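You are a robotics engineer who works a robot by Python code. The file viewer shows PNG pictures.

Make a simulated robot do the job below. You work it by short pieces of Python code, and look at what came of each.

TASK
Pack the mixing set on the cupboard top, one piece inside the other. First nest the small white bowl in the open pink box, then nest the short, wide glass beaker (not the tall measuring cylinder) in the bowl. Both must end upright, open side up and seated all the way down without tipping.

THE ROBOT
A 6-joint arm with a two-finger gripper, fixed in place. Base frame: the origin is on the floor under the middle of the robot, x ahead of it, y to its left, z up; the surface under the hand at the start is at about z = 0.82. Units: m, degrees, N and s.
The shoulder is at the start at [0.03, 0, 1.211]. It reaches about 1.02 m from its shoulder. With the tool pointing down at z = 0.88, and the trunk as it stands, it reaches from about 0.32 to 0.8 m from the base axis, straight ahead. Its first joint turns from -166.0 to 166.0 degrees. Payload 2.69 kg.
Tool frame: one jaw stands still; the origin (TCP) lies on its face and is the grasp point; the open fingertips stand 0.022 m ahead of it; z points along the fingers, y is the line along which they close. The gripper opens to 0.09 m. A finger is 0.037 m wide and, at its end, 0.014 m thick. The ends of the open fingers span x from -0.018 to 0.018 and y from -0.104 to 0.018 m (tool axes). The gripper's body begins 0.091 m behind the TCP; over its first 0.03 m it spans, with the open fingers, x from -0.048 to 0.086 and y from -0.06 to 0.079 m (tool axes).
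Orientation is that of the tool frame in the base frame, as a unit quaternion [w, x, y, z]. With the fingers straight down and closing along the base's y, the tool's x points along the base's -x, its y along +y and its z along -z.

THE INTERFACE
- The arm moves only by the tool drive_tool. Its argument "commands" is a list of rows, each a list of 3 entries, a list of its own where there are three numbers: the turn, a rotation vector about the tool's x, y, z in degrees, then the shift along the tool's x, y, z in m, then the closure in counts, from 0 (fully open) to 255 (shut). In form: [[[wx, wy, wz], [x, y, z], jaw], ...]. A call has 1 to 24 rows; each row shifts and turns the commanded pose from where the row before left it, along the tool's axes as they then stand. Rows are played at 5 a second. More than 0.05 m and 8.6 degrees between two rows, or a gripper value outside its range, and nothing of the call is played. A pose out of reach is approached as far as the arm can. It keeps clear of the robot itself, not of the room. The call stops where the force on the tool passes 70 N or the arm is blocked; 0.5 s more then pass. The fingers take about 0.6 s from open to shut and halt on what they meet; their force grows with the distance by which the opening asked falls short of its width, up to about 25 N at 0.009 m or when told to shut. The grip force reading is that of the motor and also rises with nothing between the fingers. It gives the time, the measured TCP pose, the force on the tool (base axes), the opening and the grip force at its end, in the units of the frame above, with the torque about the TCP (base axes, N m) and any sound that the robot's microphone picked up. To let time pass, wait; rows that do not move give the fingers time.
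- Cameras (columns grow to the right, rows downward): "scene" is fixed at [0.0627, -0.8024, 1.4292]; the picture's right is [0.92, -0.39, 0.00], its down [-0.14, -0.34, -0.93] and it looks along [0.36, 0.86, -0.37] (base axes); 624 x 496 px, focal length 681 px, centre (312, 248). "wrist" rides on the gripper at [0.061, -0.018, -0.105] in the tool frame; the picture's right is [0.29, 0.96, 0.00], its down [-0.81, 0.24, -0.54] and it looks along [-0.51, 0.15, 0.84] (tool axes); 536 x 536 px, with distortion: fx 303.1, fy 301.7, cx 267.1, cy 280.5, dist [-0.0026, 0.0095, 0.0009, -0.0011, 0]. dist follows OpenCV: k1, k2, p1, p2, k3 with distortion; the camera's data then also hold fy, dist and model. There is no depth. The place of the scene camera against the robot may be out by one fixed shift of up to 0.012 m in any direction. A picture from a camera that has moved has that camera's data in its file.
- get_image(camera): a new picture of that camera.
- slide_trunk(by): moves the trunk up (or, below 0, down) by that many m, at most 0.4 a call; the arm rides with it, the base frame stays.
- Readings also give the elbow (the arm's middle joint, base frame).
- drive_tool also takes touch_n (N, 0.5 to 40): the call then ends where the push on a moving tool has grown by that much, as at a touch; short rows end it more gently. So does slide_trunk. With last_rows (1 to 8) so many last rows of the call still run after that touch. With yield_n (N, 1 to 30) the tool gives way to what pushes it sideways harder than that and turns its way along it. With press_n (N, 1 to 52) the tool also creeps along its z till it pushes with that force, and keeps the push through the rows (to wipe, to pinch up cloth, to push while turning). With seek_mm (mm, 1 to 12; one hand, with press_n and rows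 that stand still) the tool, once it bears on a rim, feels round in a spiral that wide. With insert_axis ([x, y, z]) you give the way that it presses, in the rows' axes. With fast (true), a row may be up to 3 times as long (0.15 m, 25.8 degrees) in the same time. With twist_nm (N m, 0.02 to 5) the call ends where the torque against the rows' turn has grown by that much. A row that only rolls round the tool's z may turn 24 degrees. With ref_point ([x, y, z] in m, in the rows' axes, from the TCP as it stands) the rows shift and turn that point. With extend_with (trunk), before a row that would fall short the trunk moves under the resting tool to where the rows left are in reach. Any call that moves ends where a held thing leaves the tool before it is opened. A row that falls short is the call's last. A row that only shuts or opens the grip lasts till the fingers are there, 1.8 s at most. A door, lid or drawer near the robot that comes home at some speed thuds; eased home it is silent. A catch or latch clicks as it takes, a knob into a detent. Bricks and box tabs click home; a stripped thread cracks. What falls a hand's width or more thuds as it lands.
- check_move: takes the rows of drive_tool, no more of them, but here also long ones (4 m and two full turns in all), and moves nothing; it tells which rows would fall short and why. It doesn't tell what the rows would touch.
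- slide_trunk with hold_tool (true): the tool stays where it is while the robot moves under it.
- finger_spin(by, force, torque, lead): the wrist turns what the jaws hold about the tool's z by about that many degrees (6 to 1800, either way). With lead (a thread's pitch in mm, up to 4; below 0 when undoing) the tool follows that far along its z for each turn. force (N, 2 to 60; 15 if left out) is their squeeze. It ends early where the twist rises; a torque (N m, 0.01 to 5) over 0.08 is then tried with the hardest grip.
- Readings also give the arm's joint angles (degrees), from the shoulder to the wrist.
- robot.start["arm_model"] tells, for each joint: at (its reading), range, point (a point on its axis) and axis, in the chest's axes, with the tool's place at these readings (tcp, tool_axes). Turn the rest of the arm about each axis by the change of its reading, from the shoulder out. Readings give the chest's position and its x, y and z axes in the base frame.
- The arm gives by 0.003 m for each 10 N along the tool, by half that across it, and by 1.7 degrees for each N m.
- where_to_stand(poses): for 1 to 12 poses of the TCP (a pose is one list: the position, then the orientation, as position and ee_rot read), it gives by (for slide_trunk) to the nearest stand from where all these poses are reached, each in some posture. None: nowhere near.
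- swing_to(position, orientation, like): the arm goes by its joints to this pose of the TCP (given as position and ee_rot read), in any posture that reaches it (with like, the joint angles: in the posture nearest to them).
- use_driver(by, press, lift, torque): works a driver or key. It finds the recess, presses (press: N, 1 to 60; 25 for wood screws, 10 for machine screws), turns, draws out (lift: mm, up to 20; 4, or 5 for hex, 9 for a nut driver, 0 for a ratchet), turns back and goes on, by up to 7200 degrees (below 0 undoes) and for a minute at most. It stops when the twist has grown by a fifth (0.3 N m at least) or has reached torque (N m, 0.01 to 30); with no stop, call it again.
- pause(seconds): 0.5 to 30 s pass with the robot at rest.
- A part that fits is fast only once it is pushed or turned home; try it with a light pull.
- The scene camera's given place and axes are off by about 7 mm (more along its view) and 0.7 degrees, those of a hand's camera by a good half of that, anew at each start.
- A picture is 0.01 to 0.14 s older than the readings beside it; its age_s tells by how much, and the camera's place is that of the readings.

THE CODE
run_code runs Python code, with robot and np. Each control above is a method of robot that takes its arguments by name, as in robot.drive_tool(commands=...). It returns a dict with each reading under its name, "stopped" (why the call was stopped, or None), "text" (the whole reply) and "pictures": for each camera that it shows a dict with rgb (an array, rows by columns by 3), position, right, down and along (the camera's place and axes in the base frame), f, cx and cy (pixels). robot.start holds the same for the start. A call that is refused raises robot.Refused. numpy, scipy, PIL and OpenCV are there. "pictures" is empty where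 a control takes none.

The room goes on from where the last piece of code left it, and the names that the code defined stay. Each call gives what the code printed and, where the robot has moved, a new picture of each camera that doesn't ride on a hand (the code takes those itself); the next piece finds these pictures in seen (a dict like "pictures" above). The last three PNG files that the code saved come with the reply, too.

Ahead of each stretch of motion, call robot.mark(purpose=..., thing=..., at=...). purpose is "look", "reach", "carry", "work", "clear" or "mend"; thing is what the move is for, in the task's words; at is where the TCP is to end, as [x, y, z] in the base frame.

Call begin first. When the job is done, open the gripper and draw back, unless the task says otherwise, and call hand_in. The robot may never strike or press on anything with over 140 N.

Request:
begin()

```text
The code runs in /workdir/runs/start0.
t: 0.0
position: [0.5245, 0.1154, 1.2133]
ee_rot: [0.0, 0.0, 1.0, 0.0]
wrist_force: [0.1, 0.7, -0.3]
moment: [0.0, -0.01, -0.01]
finger_gap: 0.0898
grasp_force: 0.2
joint angles: [-13.2, 16.6, 0.0, 100.6, 0.0, 62.7, 13.2]
elbow: [0.1795, 0.0352, 1.5888]
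trunk travel left (down, up): [-0.279, 0.261]
chest position: [0.0035, -0.0005, 1.2096]
chest axes: [[1.0, -0.0004, -0.0026], [0.0004, 1.0, -0.0005], [0.0026, 0.0005, 1.0]]
at 0 s; pictures: scene
```

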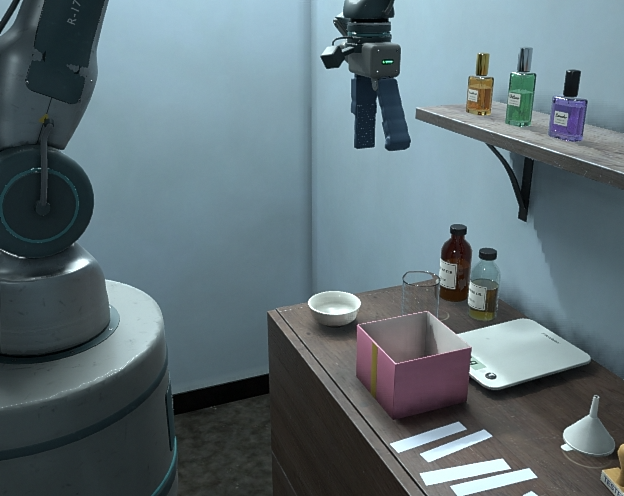

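```python
from PIL import Image
import cv2
print(robot.start.keys())
print(robot.start['arm_model'])
def save(p,name,scale=1,crop=None):
    im=Image.fromarray(p['rgb'])
    if crop: im=im.crop(crop)
    if scale!=1: im=im.resize((int(im.width*scale),int(im.height*scale)),Image.LANCZOS)
    im.save(name)
r=robot.get_image(camera='wrist'); print(r['text'])
w0=r['pictures']['wrist']
s0=robot.get_image(camera='scene')['pictures']['scene']
print({k:v for k,v in w0.items() if k!='rgb'})
print({k:v for k,v in s0.items() if k!='rgb'})
save(w0,'w0.png',2); save(s0,'s0.png',4,(260,200,520,440))
```

```text
dict_keys(['stopped', 'text', 't', 'position', 'ee_rot', 'wrist_force', 'moment', 'finger_gap', 'grasp_force', 'joint angles', 'elbow', 'trunk travel left (down, up)', 'chest position', 'chest axes', 'pictures', 'arm_model'])
{'at': [-13.17, 16.57, 0.0, 100.65, -0.03, 62.7, 13.21], 'range': [[-164.0, 164.0], [-84.0, 118.0], [0.0, 0.0], [2.0, 147.0], [-164.0, 164.0], [-115.0, 115.0], [-172.0, 172.0]], 'point': [[0.0273, -0.0005, -0.1724], [0.0268, -0.0006, 0.0007], [0.0603, 0.0073, 0.1175], [0.1753, 0.0342, 0.3786], [0.2967, 0.0626, 0.3593], [0.5175, 0.1143, 0.2435], [0.5178, 0.1143, 0.1735]], 'axis': [[0.0026, 0.0005, -1.0], [-0.2279, 0.9737, -0.0001], [0.0, 0.0, 0.0], [-0.2279, 0.9737, -0.0001], [0.8671, 0.2029, -0.4549], [-0.2282, 0.9736, -0.0006], [0.0043, 0.0004, -1.0]], 'slides': [False, False, False, False, False, False, False], 'tcp': [0.5185, 0.1144, 0.0055], 'tool_axes': [[-1.0, 0.0003, -0.0043], [0.0003, 1.0, 0.0004], [0.0043, 0.0004, -1.0]]}
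taken
{'position': array([0.464 , 0.0968, 1.3176]), 'right': array([-0.2868,  0.958 ,  0.0013]), 'down': array([0.8098, 0.2417, 0.5346]), 'along': array([ 0.5119,  0.1544, -0.8451]), 'f': 303.1, 'cx': 267.1, 'cy': 280.5, 'fy': 301.7, 'dist': array([-0.0026,  0.0095,  0.0009, -0.0011,  0.    ]), 'model': 'radial', 'age_s': 0.02}
{'position': array([ 0.0627, -0.8024,  1.4292]), 'right': array([ 0.9219, -0.3874,  0.    ]), 'down': array([-0.1437, -0.3419, -0.9287]), 'along': array([ 0.3598,  0.8562, -0.3708]), 'f': 681.4, 'cx': 312.0, 'cy': 248.0, 'age_s': 0.07}
at 0 s; pictures: w0.png, s0.png
```

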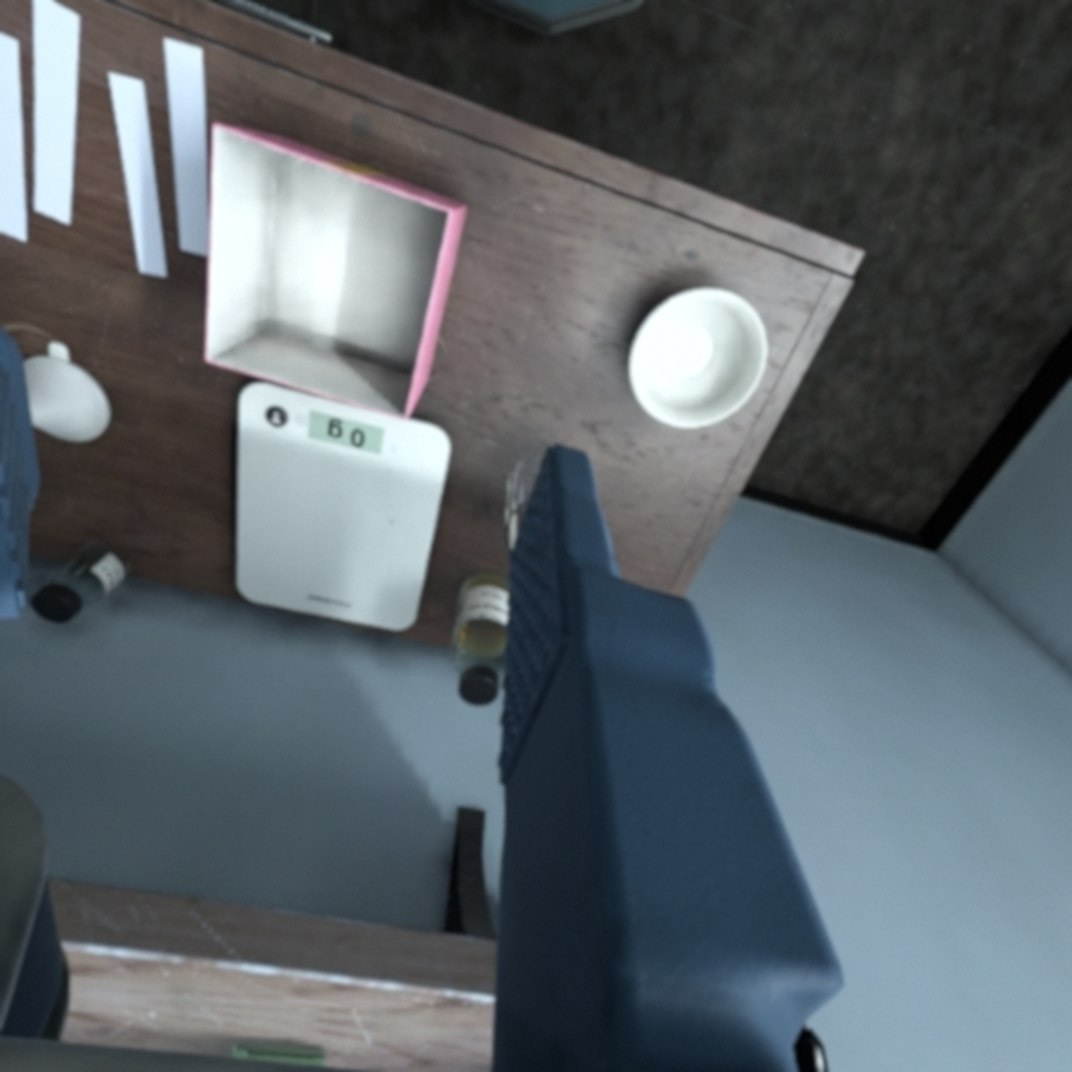

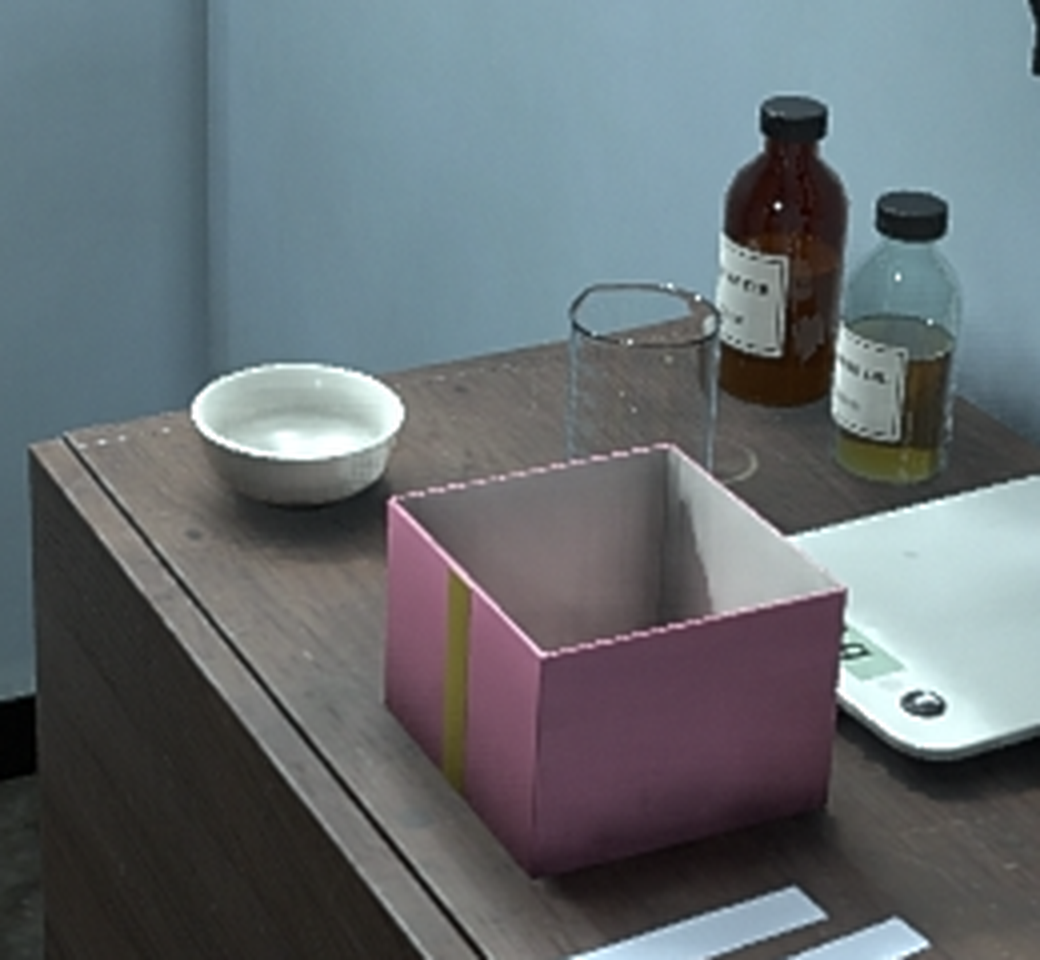

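```python
from scipy.spatial.transform import Rotation as R
from scipy.optimize import least_squares
np.set_printoptions(precision=4,suppress=True)
def Kd(p):
    return np.array([[p['f'],0,p['cx']],[0,p.get('fy',p['f']),p['cy']],[0,0,1.]]), np.array(p.get('dist',np.zeros(5)),float)
def Rc(p):
    M=np.stack([p['right'],p['down'],p['along']],1); u,s,vt=np.linalg.svd(M); return u@vt
def ray(p,uv):
    K,d=Kd(p); n=cv2.undistortPoints(np.array([[uv]],float),K,d)[0,0]
    v=Rc(p)@np.array([n[0],n[1],1]); return v/np.linalg.norm(v)
def onz(p,uv,z):
    v=ray(p,uv); return p['position']+v*(z-p['position'][2])/v[2]
def proj(p,P):
    K,d=Kd(p); P=np.atleast_2d(P); c=(P-p['position'])@Rc(p)
    return cv2.projectPoints(c,np.zeros(3),np.zeros(3),K,d)[0][:,0]
def tri(obs):
    A=np.zeros((3,3));b=np.zeros(3)
    for p,uv in obs:
        v=ray(p,uv);M=np.eye(3)-np.outer(v,v);A+=M;b+=M@p['position']
    X=np.linalg.solve(A,b)
    return X,[round(float(np.linalg.norm(np.cross(X-p['position'],ray(p,uv)))),4) for p,uv in obs]
S=lambda x,y:(260+x/4-.5,200+y/4-.5)
W=lambda x,y:(x/2-.5,y/2-.5)
for n,a,b in [('near,+y',S(390,499),W(455,208)),('near,-y',S(543,656),W(214,124)),('far,-y',S(845,590),W(206,360)),('far,+y',S(669,445),W(406,415)),('table corner',S(30,447),W(863,250))]:
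    print(n,tri([(s0,a),(w0,b)]))
print('bowl',tri([(s0,S(298,410)),(w0,W(698,357))]))
for a in [S(386,703),S(537,878),S(828,806)]: print(onz(s0,a,.82))
save(w0,'a.png',6,(290,120,410,240)); save(s0,'b.png',10,(295,275,375,340)); save(s0,'c.png',10,(385,255,465,335))
```

```text
near,+y (array([0.4946, 0.0551, 0.9162]), [0.0054, 0.0054])
near,-y (array([ 0.4923, -0.0753,  0.9179]), [0.0037, 0.0037])
far,-y (array([ 0.6206, -0.0782,  0.9174]), [0.0018, 0.0018])
far,+y (array([0.6223, 0.0507, 0.916 ]), [0.0037, 0.0037])
table corner (array([0.4406, 0.3379, 0.8186]), [0.0052, 0.0052])
bowl (array([0.5396, 0.2406, 0.8628]), [0.0056, 0.0056])
[0.502  0.0565 0.82  ]
[ 0.5009 -0.0721  0.82  ]
[ 0.6269 -0.0752  0.82  ]
at 0 s; pictures: a.png, b.png, c.png
```

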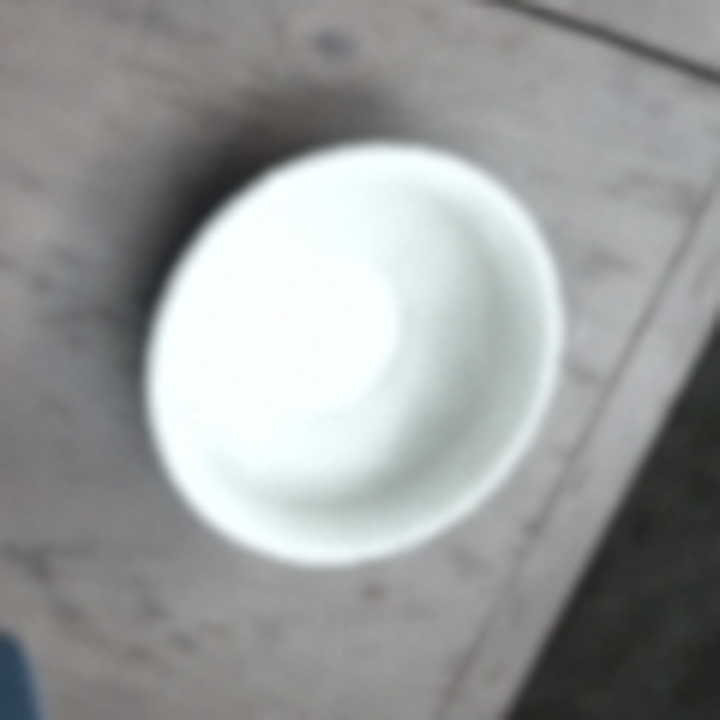

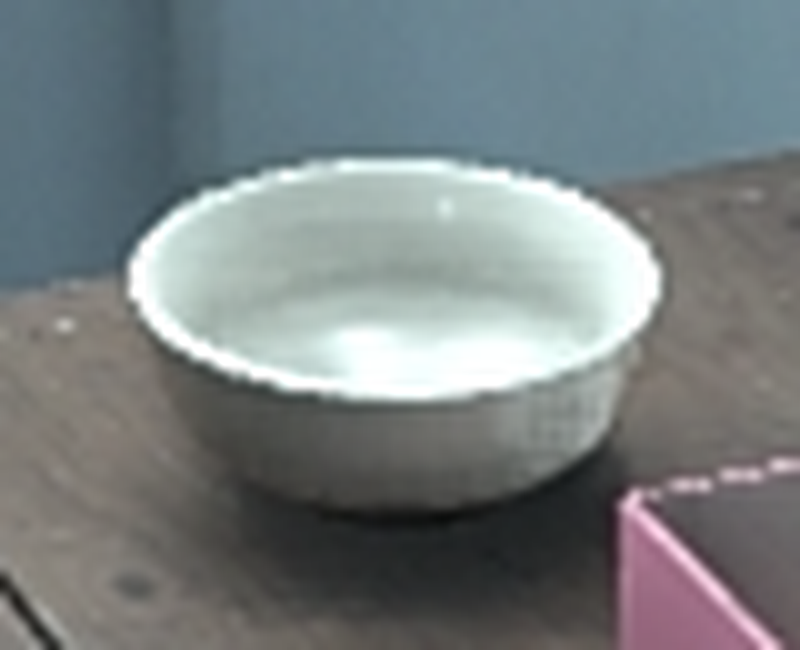

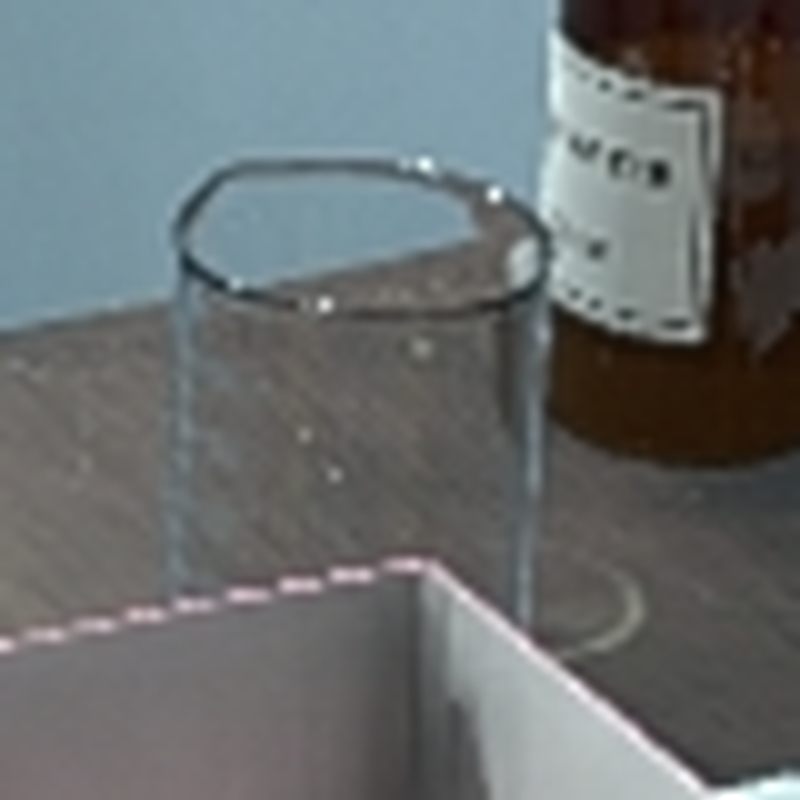

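```python
def avg(cam,n=6):
    ps=[robot.get_image(camera=cam)['pictures'][cam] for i in range(n)]
    p=dict(ps[-1]); p['rgb']=np.mean([q['rgb'].astype(float) for q in ps],0).round().astype(np.uint8); return p
s0=avg('scene'); w0=avg('wrist')
def gam(p,g=.6):
    q=dict(p); q['rgb']=(255*(p['rgb']/255.)**g).astype(np.uint8); return q
save(gam(s0),'a.png',6,(305,0,435,165)); save(gam(w0),'b.png',2); save(s0,'c.png',2)
```

```text
at 0 s; pictures: a.png, b.png, c.png
```

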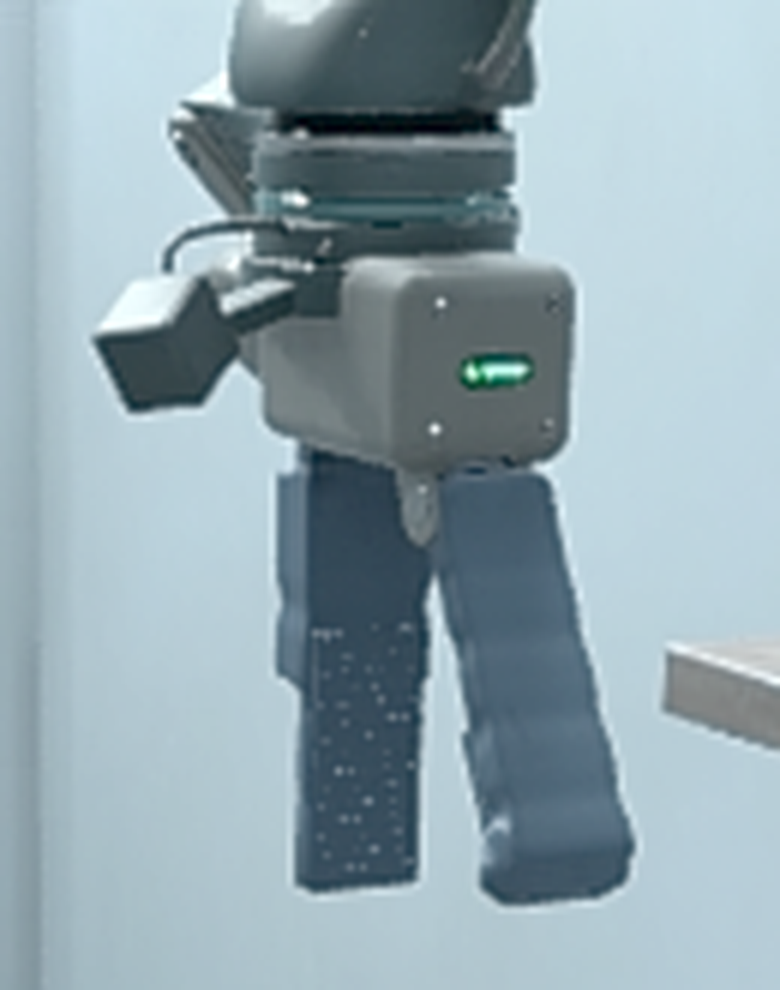

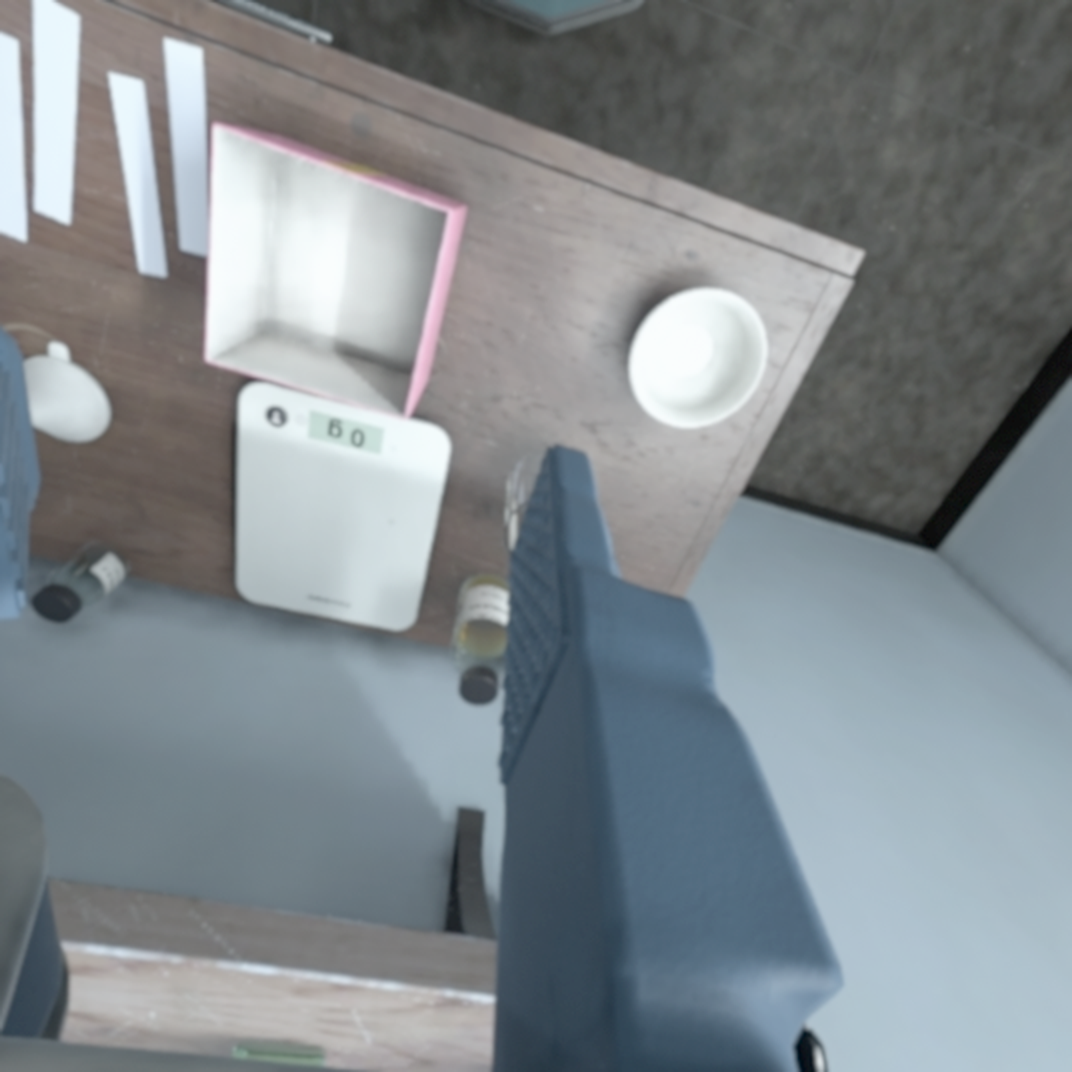

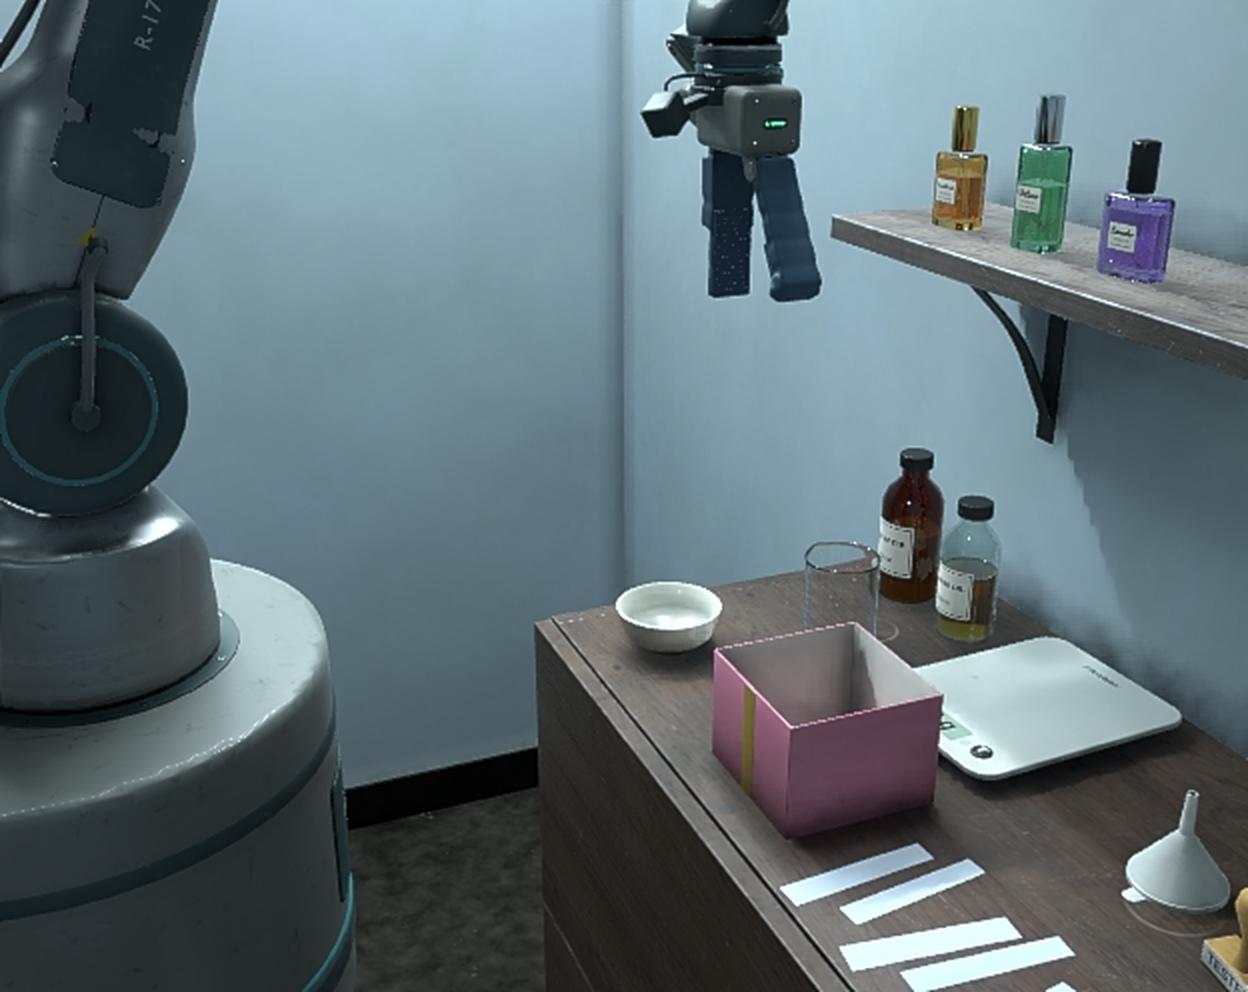

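```python
def Rq(q): return R.from_quat([q[1],q[2],q[3],q[0]]).as_matrix()
P0=np.array(robot.start['position']);R0=Rq(robot.start['ee_rot'])
def ontool(p,uv,P,Rm,ax,val):
    o=Rm.T@(p['position']-P); v=Rm.T@ray(p,uv); return o+v*(val-o[ax])/v[ax]
for xy in [(556,447),(587,454),(618,577),(692,602),(714,685),(740,730),(842,980),(800,1030),(566,632),(578,570),(596,690),(625,965)]:
    print(xy,ontool(w0,W(*xy),P0,R0,0,.0185))
print('face y=0')
for xy in [(550,447),(511,552),(502,780),(566,632)]:
    print(xy,ontool(w0,W(*xy),P0,R0,1,0))
print('moving')
for xy in [(0,328),(22,350),(40,485),(28,540),(24,612),(0,620),(45,850),(68,970)]:
    print(xy,ontool(w0,W(*xy),P0,R0,0,-.0185))
S2=lambda x,y:(305+x/6-.5,y/6-.5)
for t in [(.0185,0,.022),(-.0185,0,.022),(.0185,-.09,.022),(-.0185,-.104,.022),(0.061,-.018,-.105)]:
    print(t,(proj(s0,P0+R0@np.array(t))[0]+.5-[305,0])*6,(proj(w0,P0+R0@np.array(t))[0]+.5)*2)
```

```text
(556, 447) [ 0.0185 -0.0015  0.0101]
(587, 454) [0.0185 0.0051 0.0111]
(618, 577) [ 0.0185  0.0062 -0.0334]
(692, 602) [ 0.0185  0.0172 -0.0351]
(714, 685) [ 0.0185  0.0159 -0.0521]
(740, 730) [ 0.0185  0.0172 -0.0587]
(842, 980) [ 0.0185  0.0179 -0.0827]
(800, 1030) [ 0.0185  0.0129 -0.0864]
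(566, 632) [ 0.0185 -0.0022 -0.0487]
(578, 570) [ 0.0185  0.0002 -0.0342]
(596, 690) [ 0.0185  0.0008 -0.0574]
(625, 965) [ 0.0185  0.0004 -0.084 ]
face y=0
(550, 447) [0.011  0.     0.0294]
(511, 552) [-0.0241  0.      0.0373]
(502, 780) [-0.02    0.     -0.0402]
(566, 632) [ 0.0129  0.     -0.0413]
moving
(0, 328) [-0.0185 -0.155   0.0803]
(22, 350) [-0.0185 -0.1424  0.0696]
(40, 485) [-0.0185 -0.0993  0.0083]
(28, 540) [-0.0185 -0.09   -0.0094]
(24, 612) [-0.0185 -0.0793 -0.0269]
(0, 620) [-0.0185 -0.0809 -0.0295]
(45, 850) [-0.0185 -0.0537 -0.0626]
(68, 970) [-0.0185 -0.0443 -0.0739]
(0.0185, 0, 0.022) [255.1224 871.8414] [561.0838 428.5577]
(-0.0185, 0, 0.022) [385.67   858.9536] [514.9853 565.8012]
(0.0185, -0.09, 0.022) [421.0909 953.4784] [116.5274 300.1651]
(-0.0185, -0.104, 0.022) [589.3269 951.961 ] [ 59.6475 453.0058]
(0.061, -0.018, -0.105) [134.4422 369.3353] [-47.3147 470.3875]
at 0 s; pictures: none, as the robot has not moved
```

```python
from PIL import ImageDraw
from scipy.ndimage import map_coordinates, gaussian_filter
def circ(c,r,n=90,nrm=None):
    a=np.linspace(0,2*np.pi,n); P=np.stack([r*np.cos(a),r*np.sin(a),0*a],1)
    if nrm is not None: P=R.from_rotvec([nrm[0],nrm[1],0]).apply(P)
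    return np.array(c)+P
def over(p,name,scale,crop,curves,cols=['red','lime','cyan','yellow','magenta','orange']):
    if crop is None: crop=(0,0,p['rgb'].shape[1],p['rgb'].shape[0])
    im=Image.fromarray(p['rgb']).crop(crop); im=im.resize((int(im.width*scale),int(im.height*scale)),Image.BICUBIC); d=ImageDraw.Draw(im)
    for i,C in enumerate(curves):
        uv=(proj(p,C)+.5-np.array(crop[:2]))*scale
        d.line([tuple(u) for u in uv],fill=cols[i%len(cols)],width=1)
    im.save(name)
B=lambda x,y:(295+x/10-.5,275+y/10-.5)
A=lambda x,y:(290+x/6-.5,120+y/6-.5)
rs=[B(*q) for q in [(128,278),(662,282),(390,157),(400,402),(200,200),(590,200),(200,362),(590,362)]]
rw=[A(*q) for q in [(146,375),(563,325),(385,142),(330,564),(200,237),(510,192),(195,505),(500,472)]]
for z in (.855,.86,.865):
  for p,pts in ((s0,rs),(w0,rw)):
    X=np.array([onz(p,u,z) for u in pts])
    o=least_squares(lambda c:np.linalg.norm(X[:,:2]-c[:2],axis=1)-c[2],[.54,.24,.05]); print(z,o.x,np.abs(o.fun).max())
X=np.array([onz(s0,u,.86) for u in rs]);o=least_squares(lambda c:np.linalg.norm(X[:,:2]-c[:2],axis=1)-c[2],[.54,.24,.05]).x
over(gam(s0,.7),'a.png',14,(300,282,370,335),[circ([o[0],o[1],.86-d],r) for d,r in [(0,o[2]),(.01,.046),(.02,.0425),(.03,.035),(.04,.024)]])
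save(gam(s0,.7),'b.png',14,(300,282,370,335))
```

```text
0.855 [0.5511 0.2523 0.051 ] 0.0015869052768705191
0.855 [0.5387 0.2464 0.051 ] 0.0010700947761383209
0.86 [0.5469 0.2432 0.0505] 0.001573087000711737
0.86 [0.5379 0.2448 0.0505] 0.0010585286037237546
0.865 [0.5426 0.234  0.0501] 0.0015592684221999095
0.865 [0.5371 0.2432 0.0499] 0.0010469624515080725
at 0 s; pictures: a.png, b.png
```

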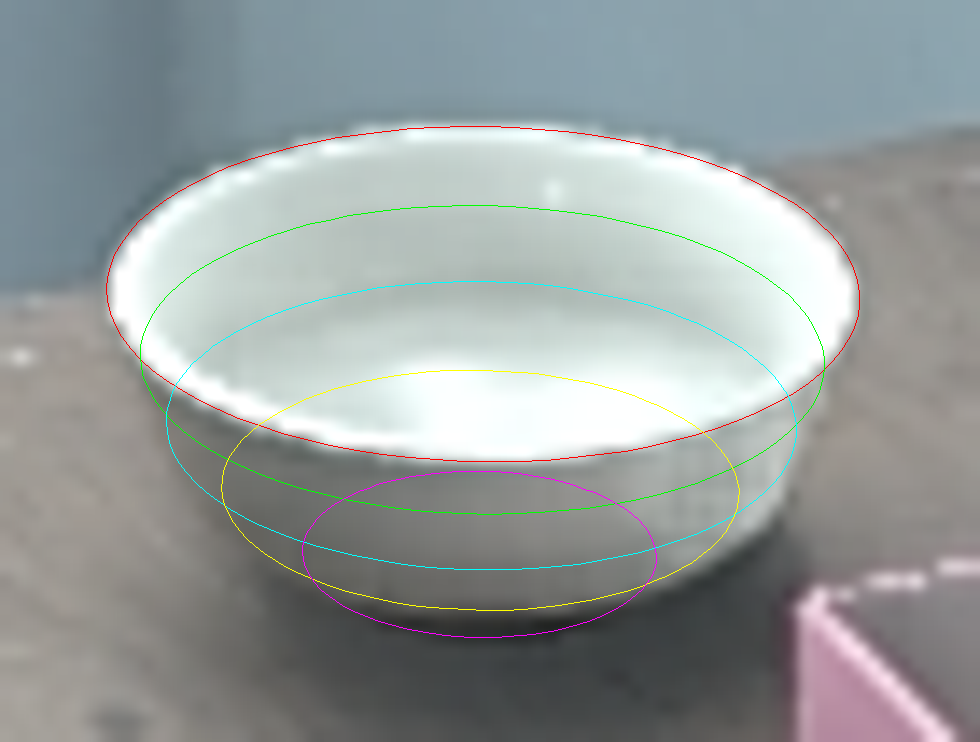

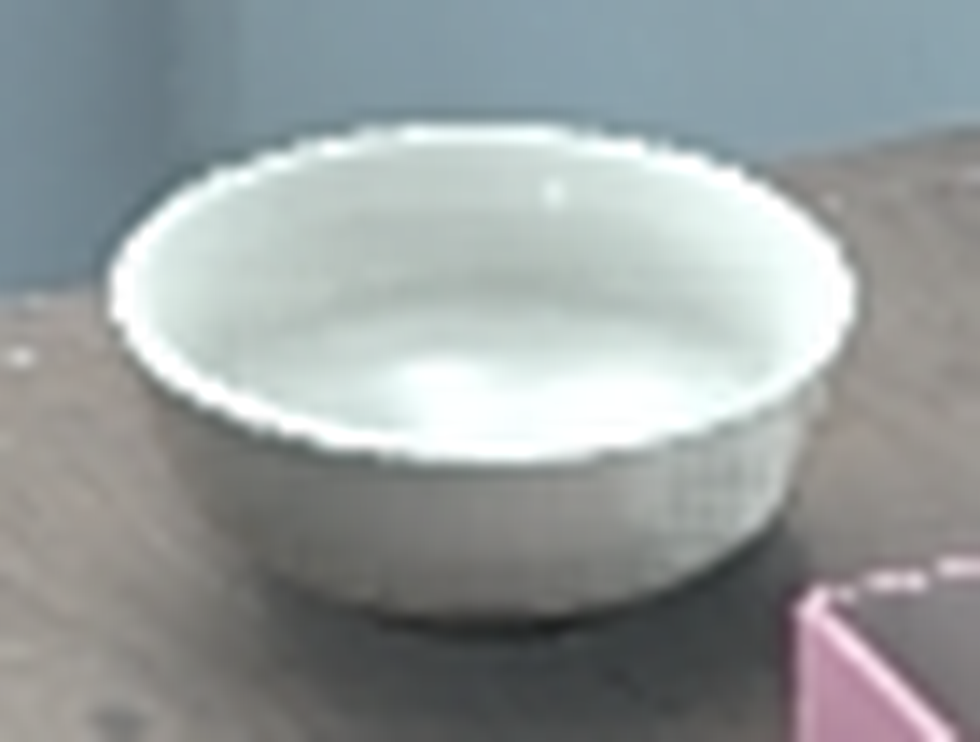

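```python
last=robot.start
def pose(): return np.array(last['position']),Rq(last['ee_rot'])
def ori(yaw,lean=0):
    u=np.array([-np.sin(np.radians(yaw)),np.cos(np.radians(yaw)),0]);a=np.radians(lean);Z=np.array([0,0,1.])
    z=-np.sin(a)*u-np.cos(a)*Z;y=np.cos(a)*u-np.sin(a)*Z
    return np.stack([np.cross(y,z),y,z],1)
def quat(Rm): q=R.from_matrix(Rm).as_quat(); return [q[3],q[0],q[1],q[2]]
def rows_from(poses,P=None,Rm=None):
    if P is None: P,Rm=pose()
    rows=[]
    for Q,Rn,j in poses:
        rows.append([np.degrees(R.from_matrix(Rm.T@Rn).as_rotvec()).tolist(),(Rm.T@(Q-P)).tolist(),int(round(j))]);P,Rm=Q,Rn
    return rows
def line(Q,Rn,j0,j1,n,ease=True,P=None,Rm=None):
    if P is None: P,Rm=pose()
    rv=R.from_matrix(Rm.T@Rn).as_rotvec();out=[]
    for i in range(1,n+1):
        t=i/n; s=t*t*(3-2*t) if ease else t
        out.append((P+(np.array(Q)-P)*s,Rm@R.from_rotvec(rv*s).as_matrix(),j0+(j1-j0)*t))
    return out
def drive(rows,**k):
    global last
    last=robot.drive_tool(commands=rows,**k); print(last['text']); return last
u=np.array([-1,1,0])/2**.5
Rg=ori(45,18)
rimp=np.array([.538,.245,.859])+.0505*u
pre=rimp-Rg[:,2]*.10+Rg[:,1]*.006
print(pre)
print(robot.where_to_stand(poses=[list(pre)+quat(Rg),list(rimp)+quat(Rg),[.53,.015,.865]+quat(ori(45,10)),[.64,.17,.89]+quat(ori(45,0))])['text'])
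rows=rows_from(line(pre,Rg,0,170,14))
c=robot.check_move(commands=rows);print(c['text'])
```

```text
[0.4764 0.3066 0.9523]
by: 0.0
every row is in reach
at 0 s; pictures: scene
```

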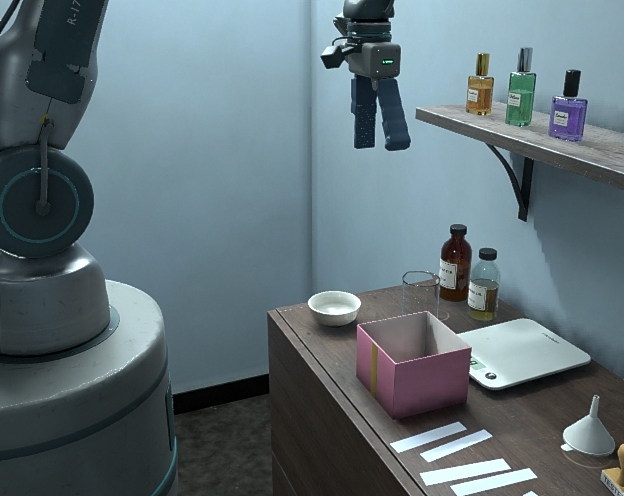

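```python
robot.mark(purpose='reach',thing='small white bowl',at=pre.tolist())
drive(rows)
w1=avg('wrist',4);s1=avg('scene',4);P1,R1=pose()
save(gam(w1,.8),'a.png',2);save(gam(s1),'b.png',5,(220,150,400,340))
```

```text
t: 3.9
position: [0.4749, 0.305, 0.9533]
ee_rot: [0.059, -0.376, 0.913, -0.143]
wrist_force: [-0.6, 0.1, 0.0]
moment: [0.03, 0.01, 0.02]
finger_gap: 0.0303
grasp_force: 0.1
joint angles: [-42.3, 42.3, 0.0, 106.9, -33.0, 34.4, 25.6]
elbow: [0.2525, 0.205, 1.4859]
joints allow a turn about the tool's z of: [140.0, -190.0]
trunk travel left (down, up): [-0.279, 0.261]
chest position: [0.004, 0.0022, 1.2095]
chest axes: [[1.0, 0.0, -0.0026], [0.0, 1.0, -0.0019], [0.0026, 0.0019, 1.0]]
at 4 s; pictures: scene, a.png, b.png
```

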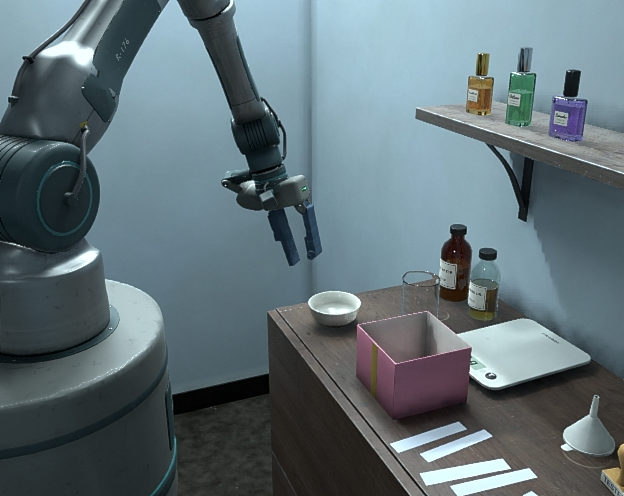

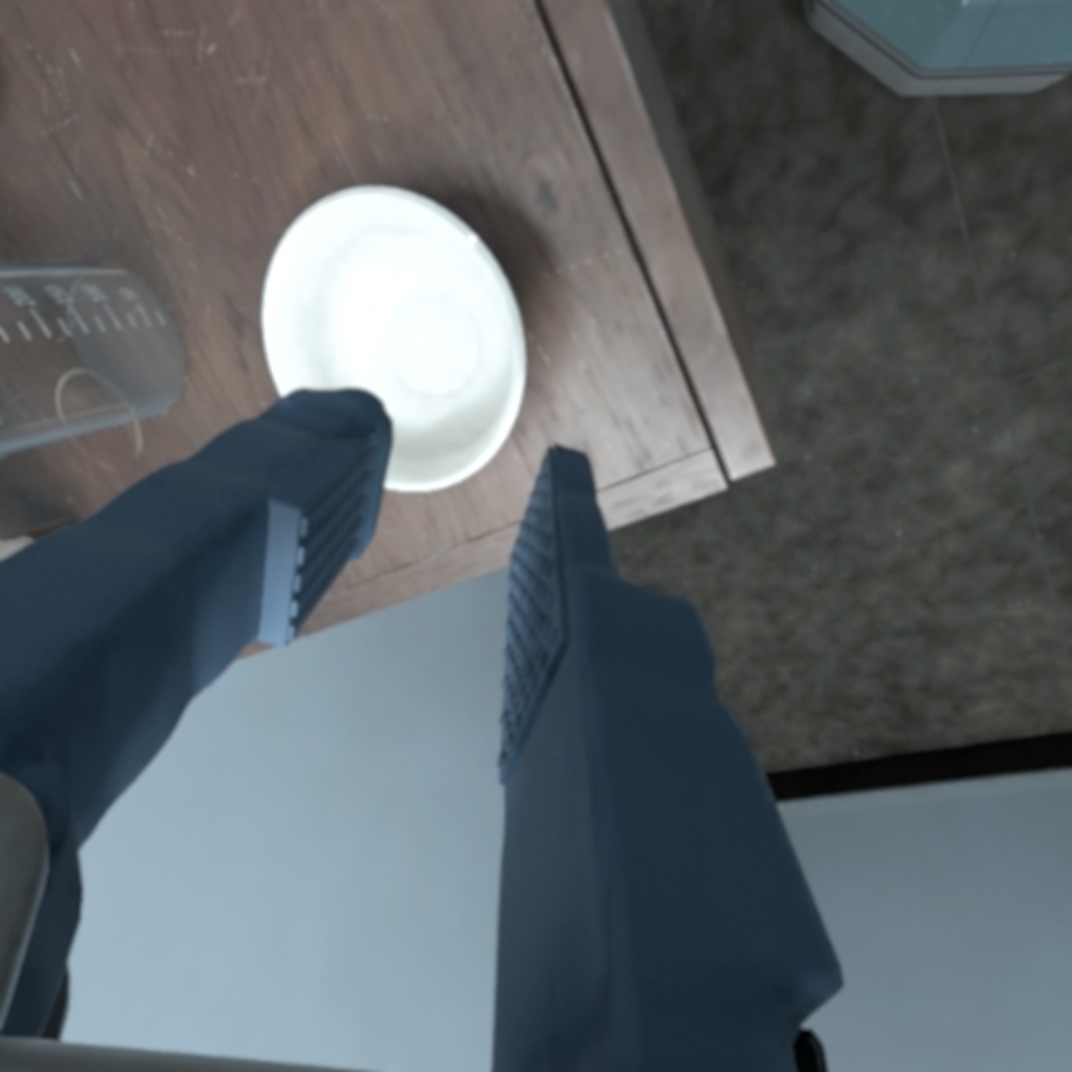

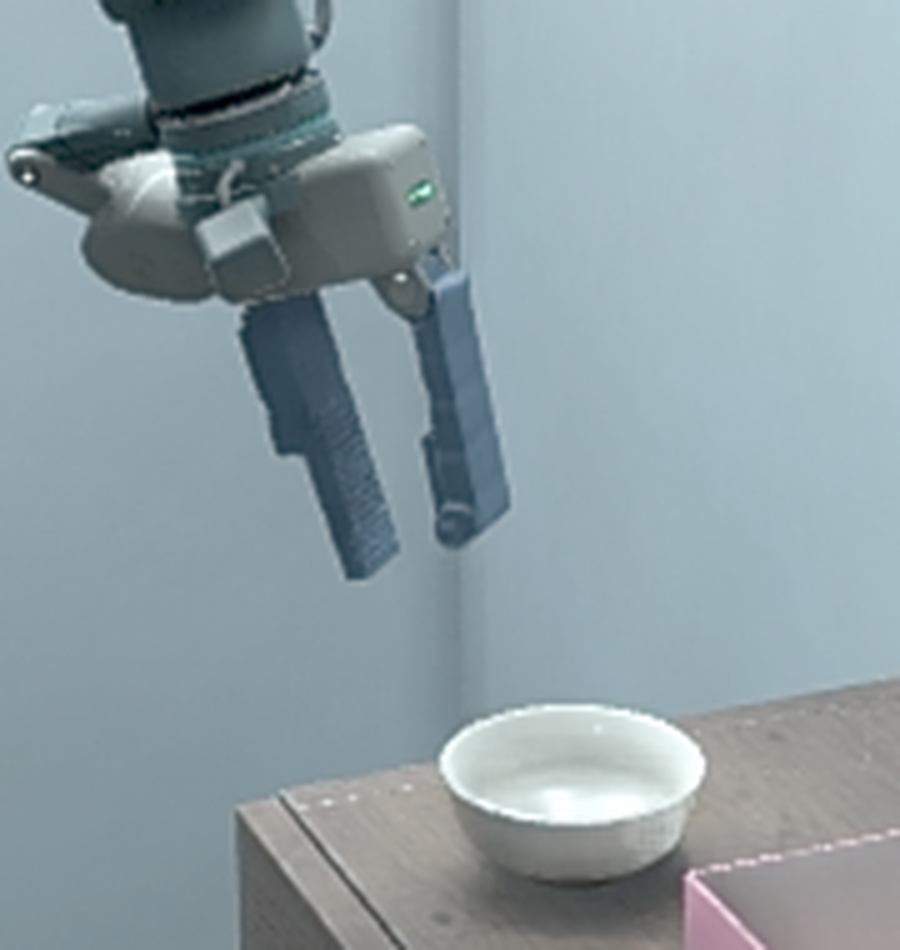

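```python
def grid(p,name,scale,crop,step=10,g=.7):
    im=Image.fromarray(gam(p,g)['rgb']).crop(crop); im=im.resize((int(im.width*scale),int(im.height*scale)),Image.BICUBIC); return im
def tile(items,name,sz=40,scale=10,cols=3,g=.7):
    rows_=(len(items)+cols-1)//cols; T=Image.new('RGB',(cols*sz*scale,rows_*sz*scale))
    for i,(p,uv) in enumerate(items):
        M=np.array([[scale,0,sz*scale/2-.5-uv[0]*scale],[0,scale,sz*scale/2-.5-uv[1]*scale]],float)
        im=Image.fromarray(cv2.warpAffine(gam(p,g)['rgb'],M,(sz*scale,sz*scale),flags=cv2.INTER_CUBIC));d=ImageDraw.Draw(im);c=sz*scale/2
        d.line([(c-12,c),(c+12,c)],fill='red');d.line([(c,c-12),(c,c+12)],fill='red');d.text((4,4),f'{i} {uv[0]:.1f},{uv[1]:.1f}',fill='yellow')
        T.paste(im,((i%cols)*sz*scale,(i//cols)*sz*scale))
    T.save(name)
S3=lambda x,y:(220+x/5-.5,150+y/5-.5)
tile([(w0,W(863,250)),(w1,W(774,464)),(s0,S(30,447)),(w0,W(853,277)),(w1,W(729,484)),(s0,S(64,436)),(w0,A(333,44)),(w1,W(546,194)),(s0,S(193,535))],'a.png')
tile([(w1,W(556,447)),(s0,S2(305,893)),(s0,S2(418,882)),(s1,S3(365,579)),(s1,S3(399,548)),(w1,W(511,552))],'b.png')
tile([(s0,S(390,499)),(w0,W(455,208)),(s0,S(543,656)),(w0,W(214,124)),(s0,S(845,590)),(w0,W(206,360)),(s0,S(669,445)),(w0,W(406,415)),(s0,S(386,703)),(w0,W(467,207)),(s0,S(537,878)),(s0,S(828,806))],'c.png',sz=30,cols=4,g=1)
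```

```text
at 4 s; pictures: a.png, b.png, c.png
```

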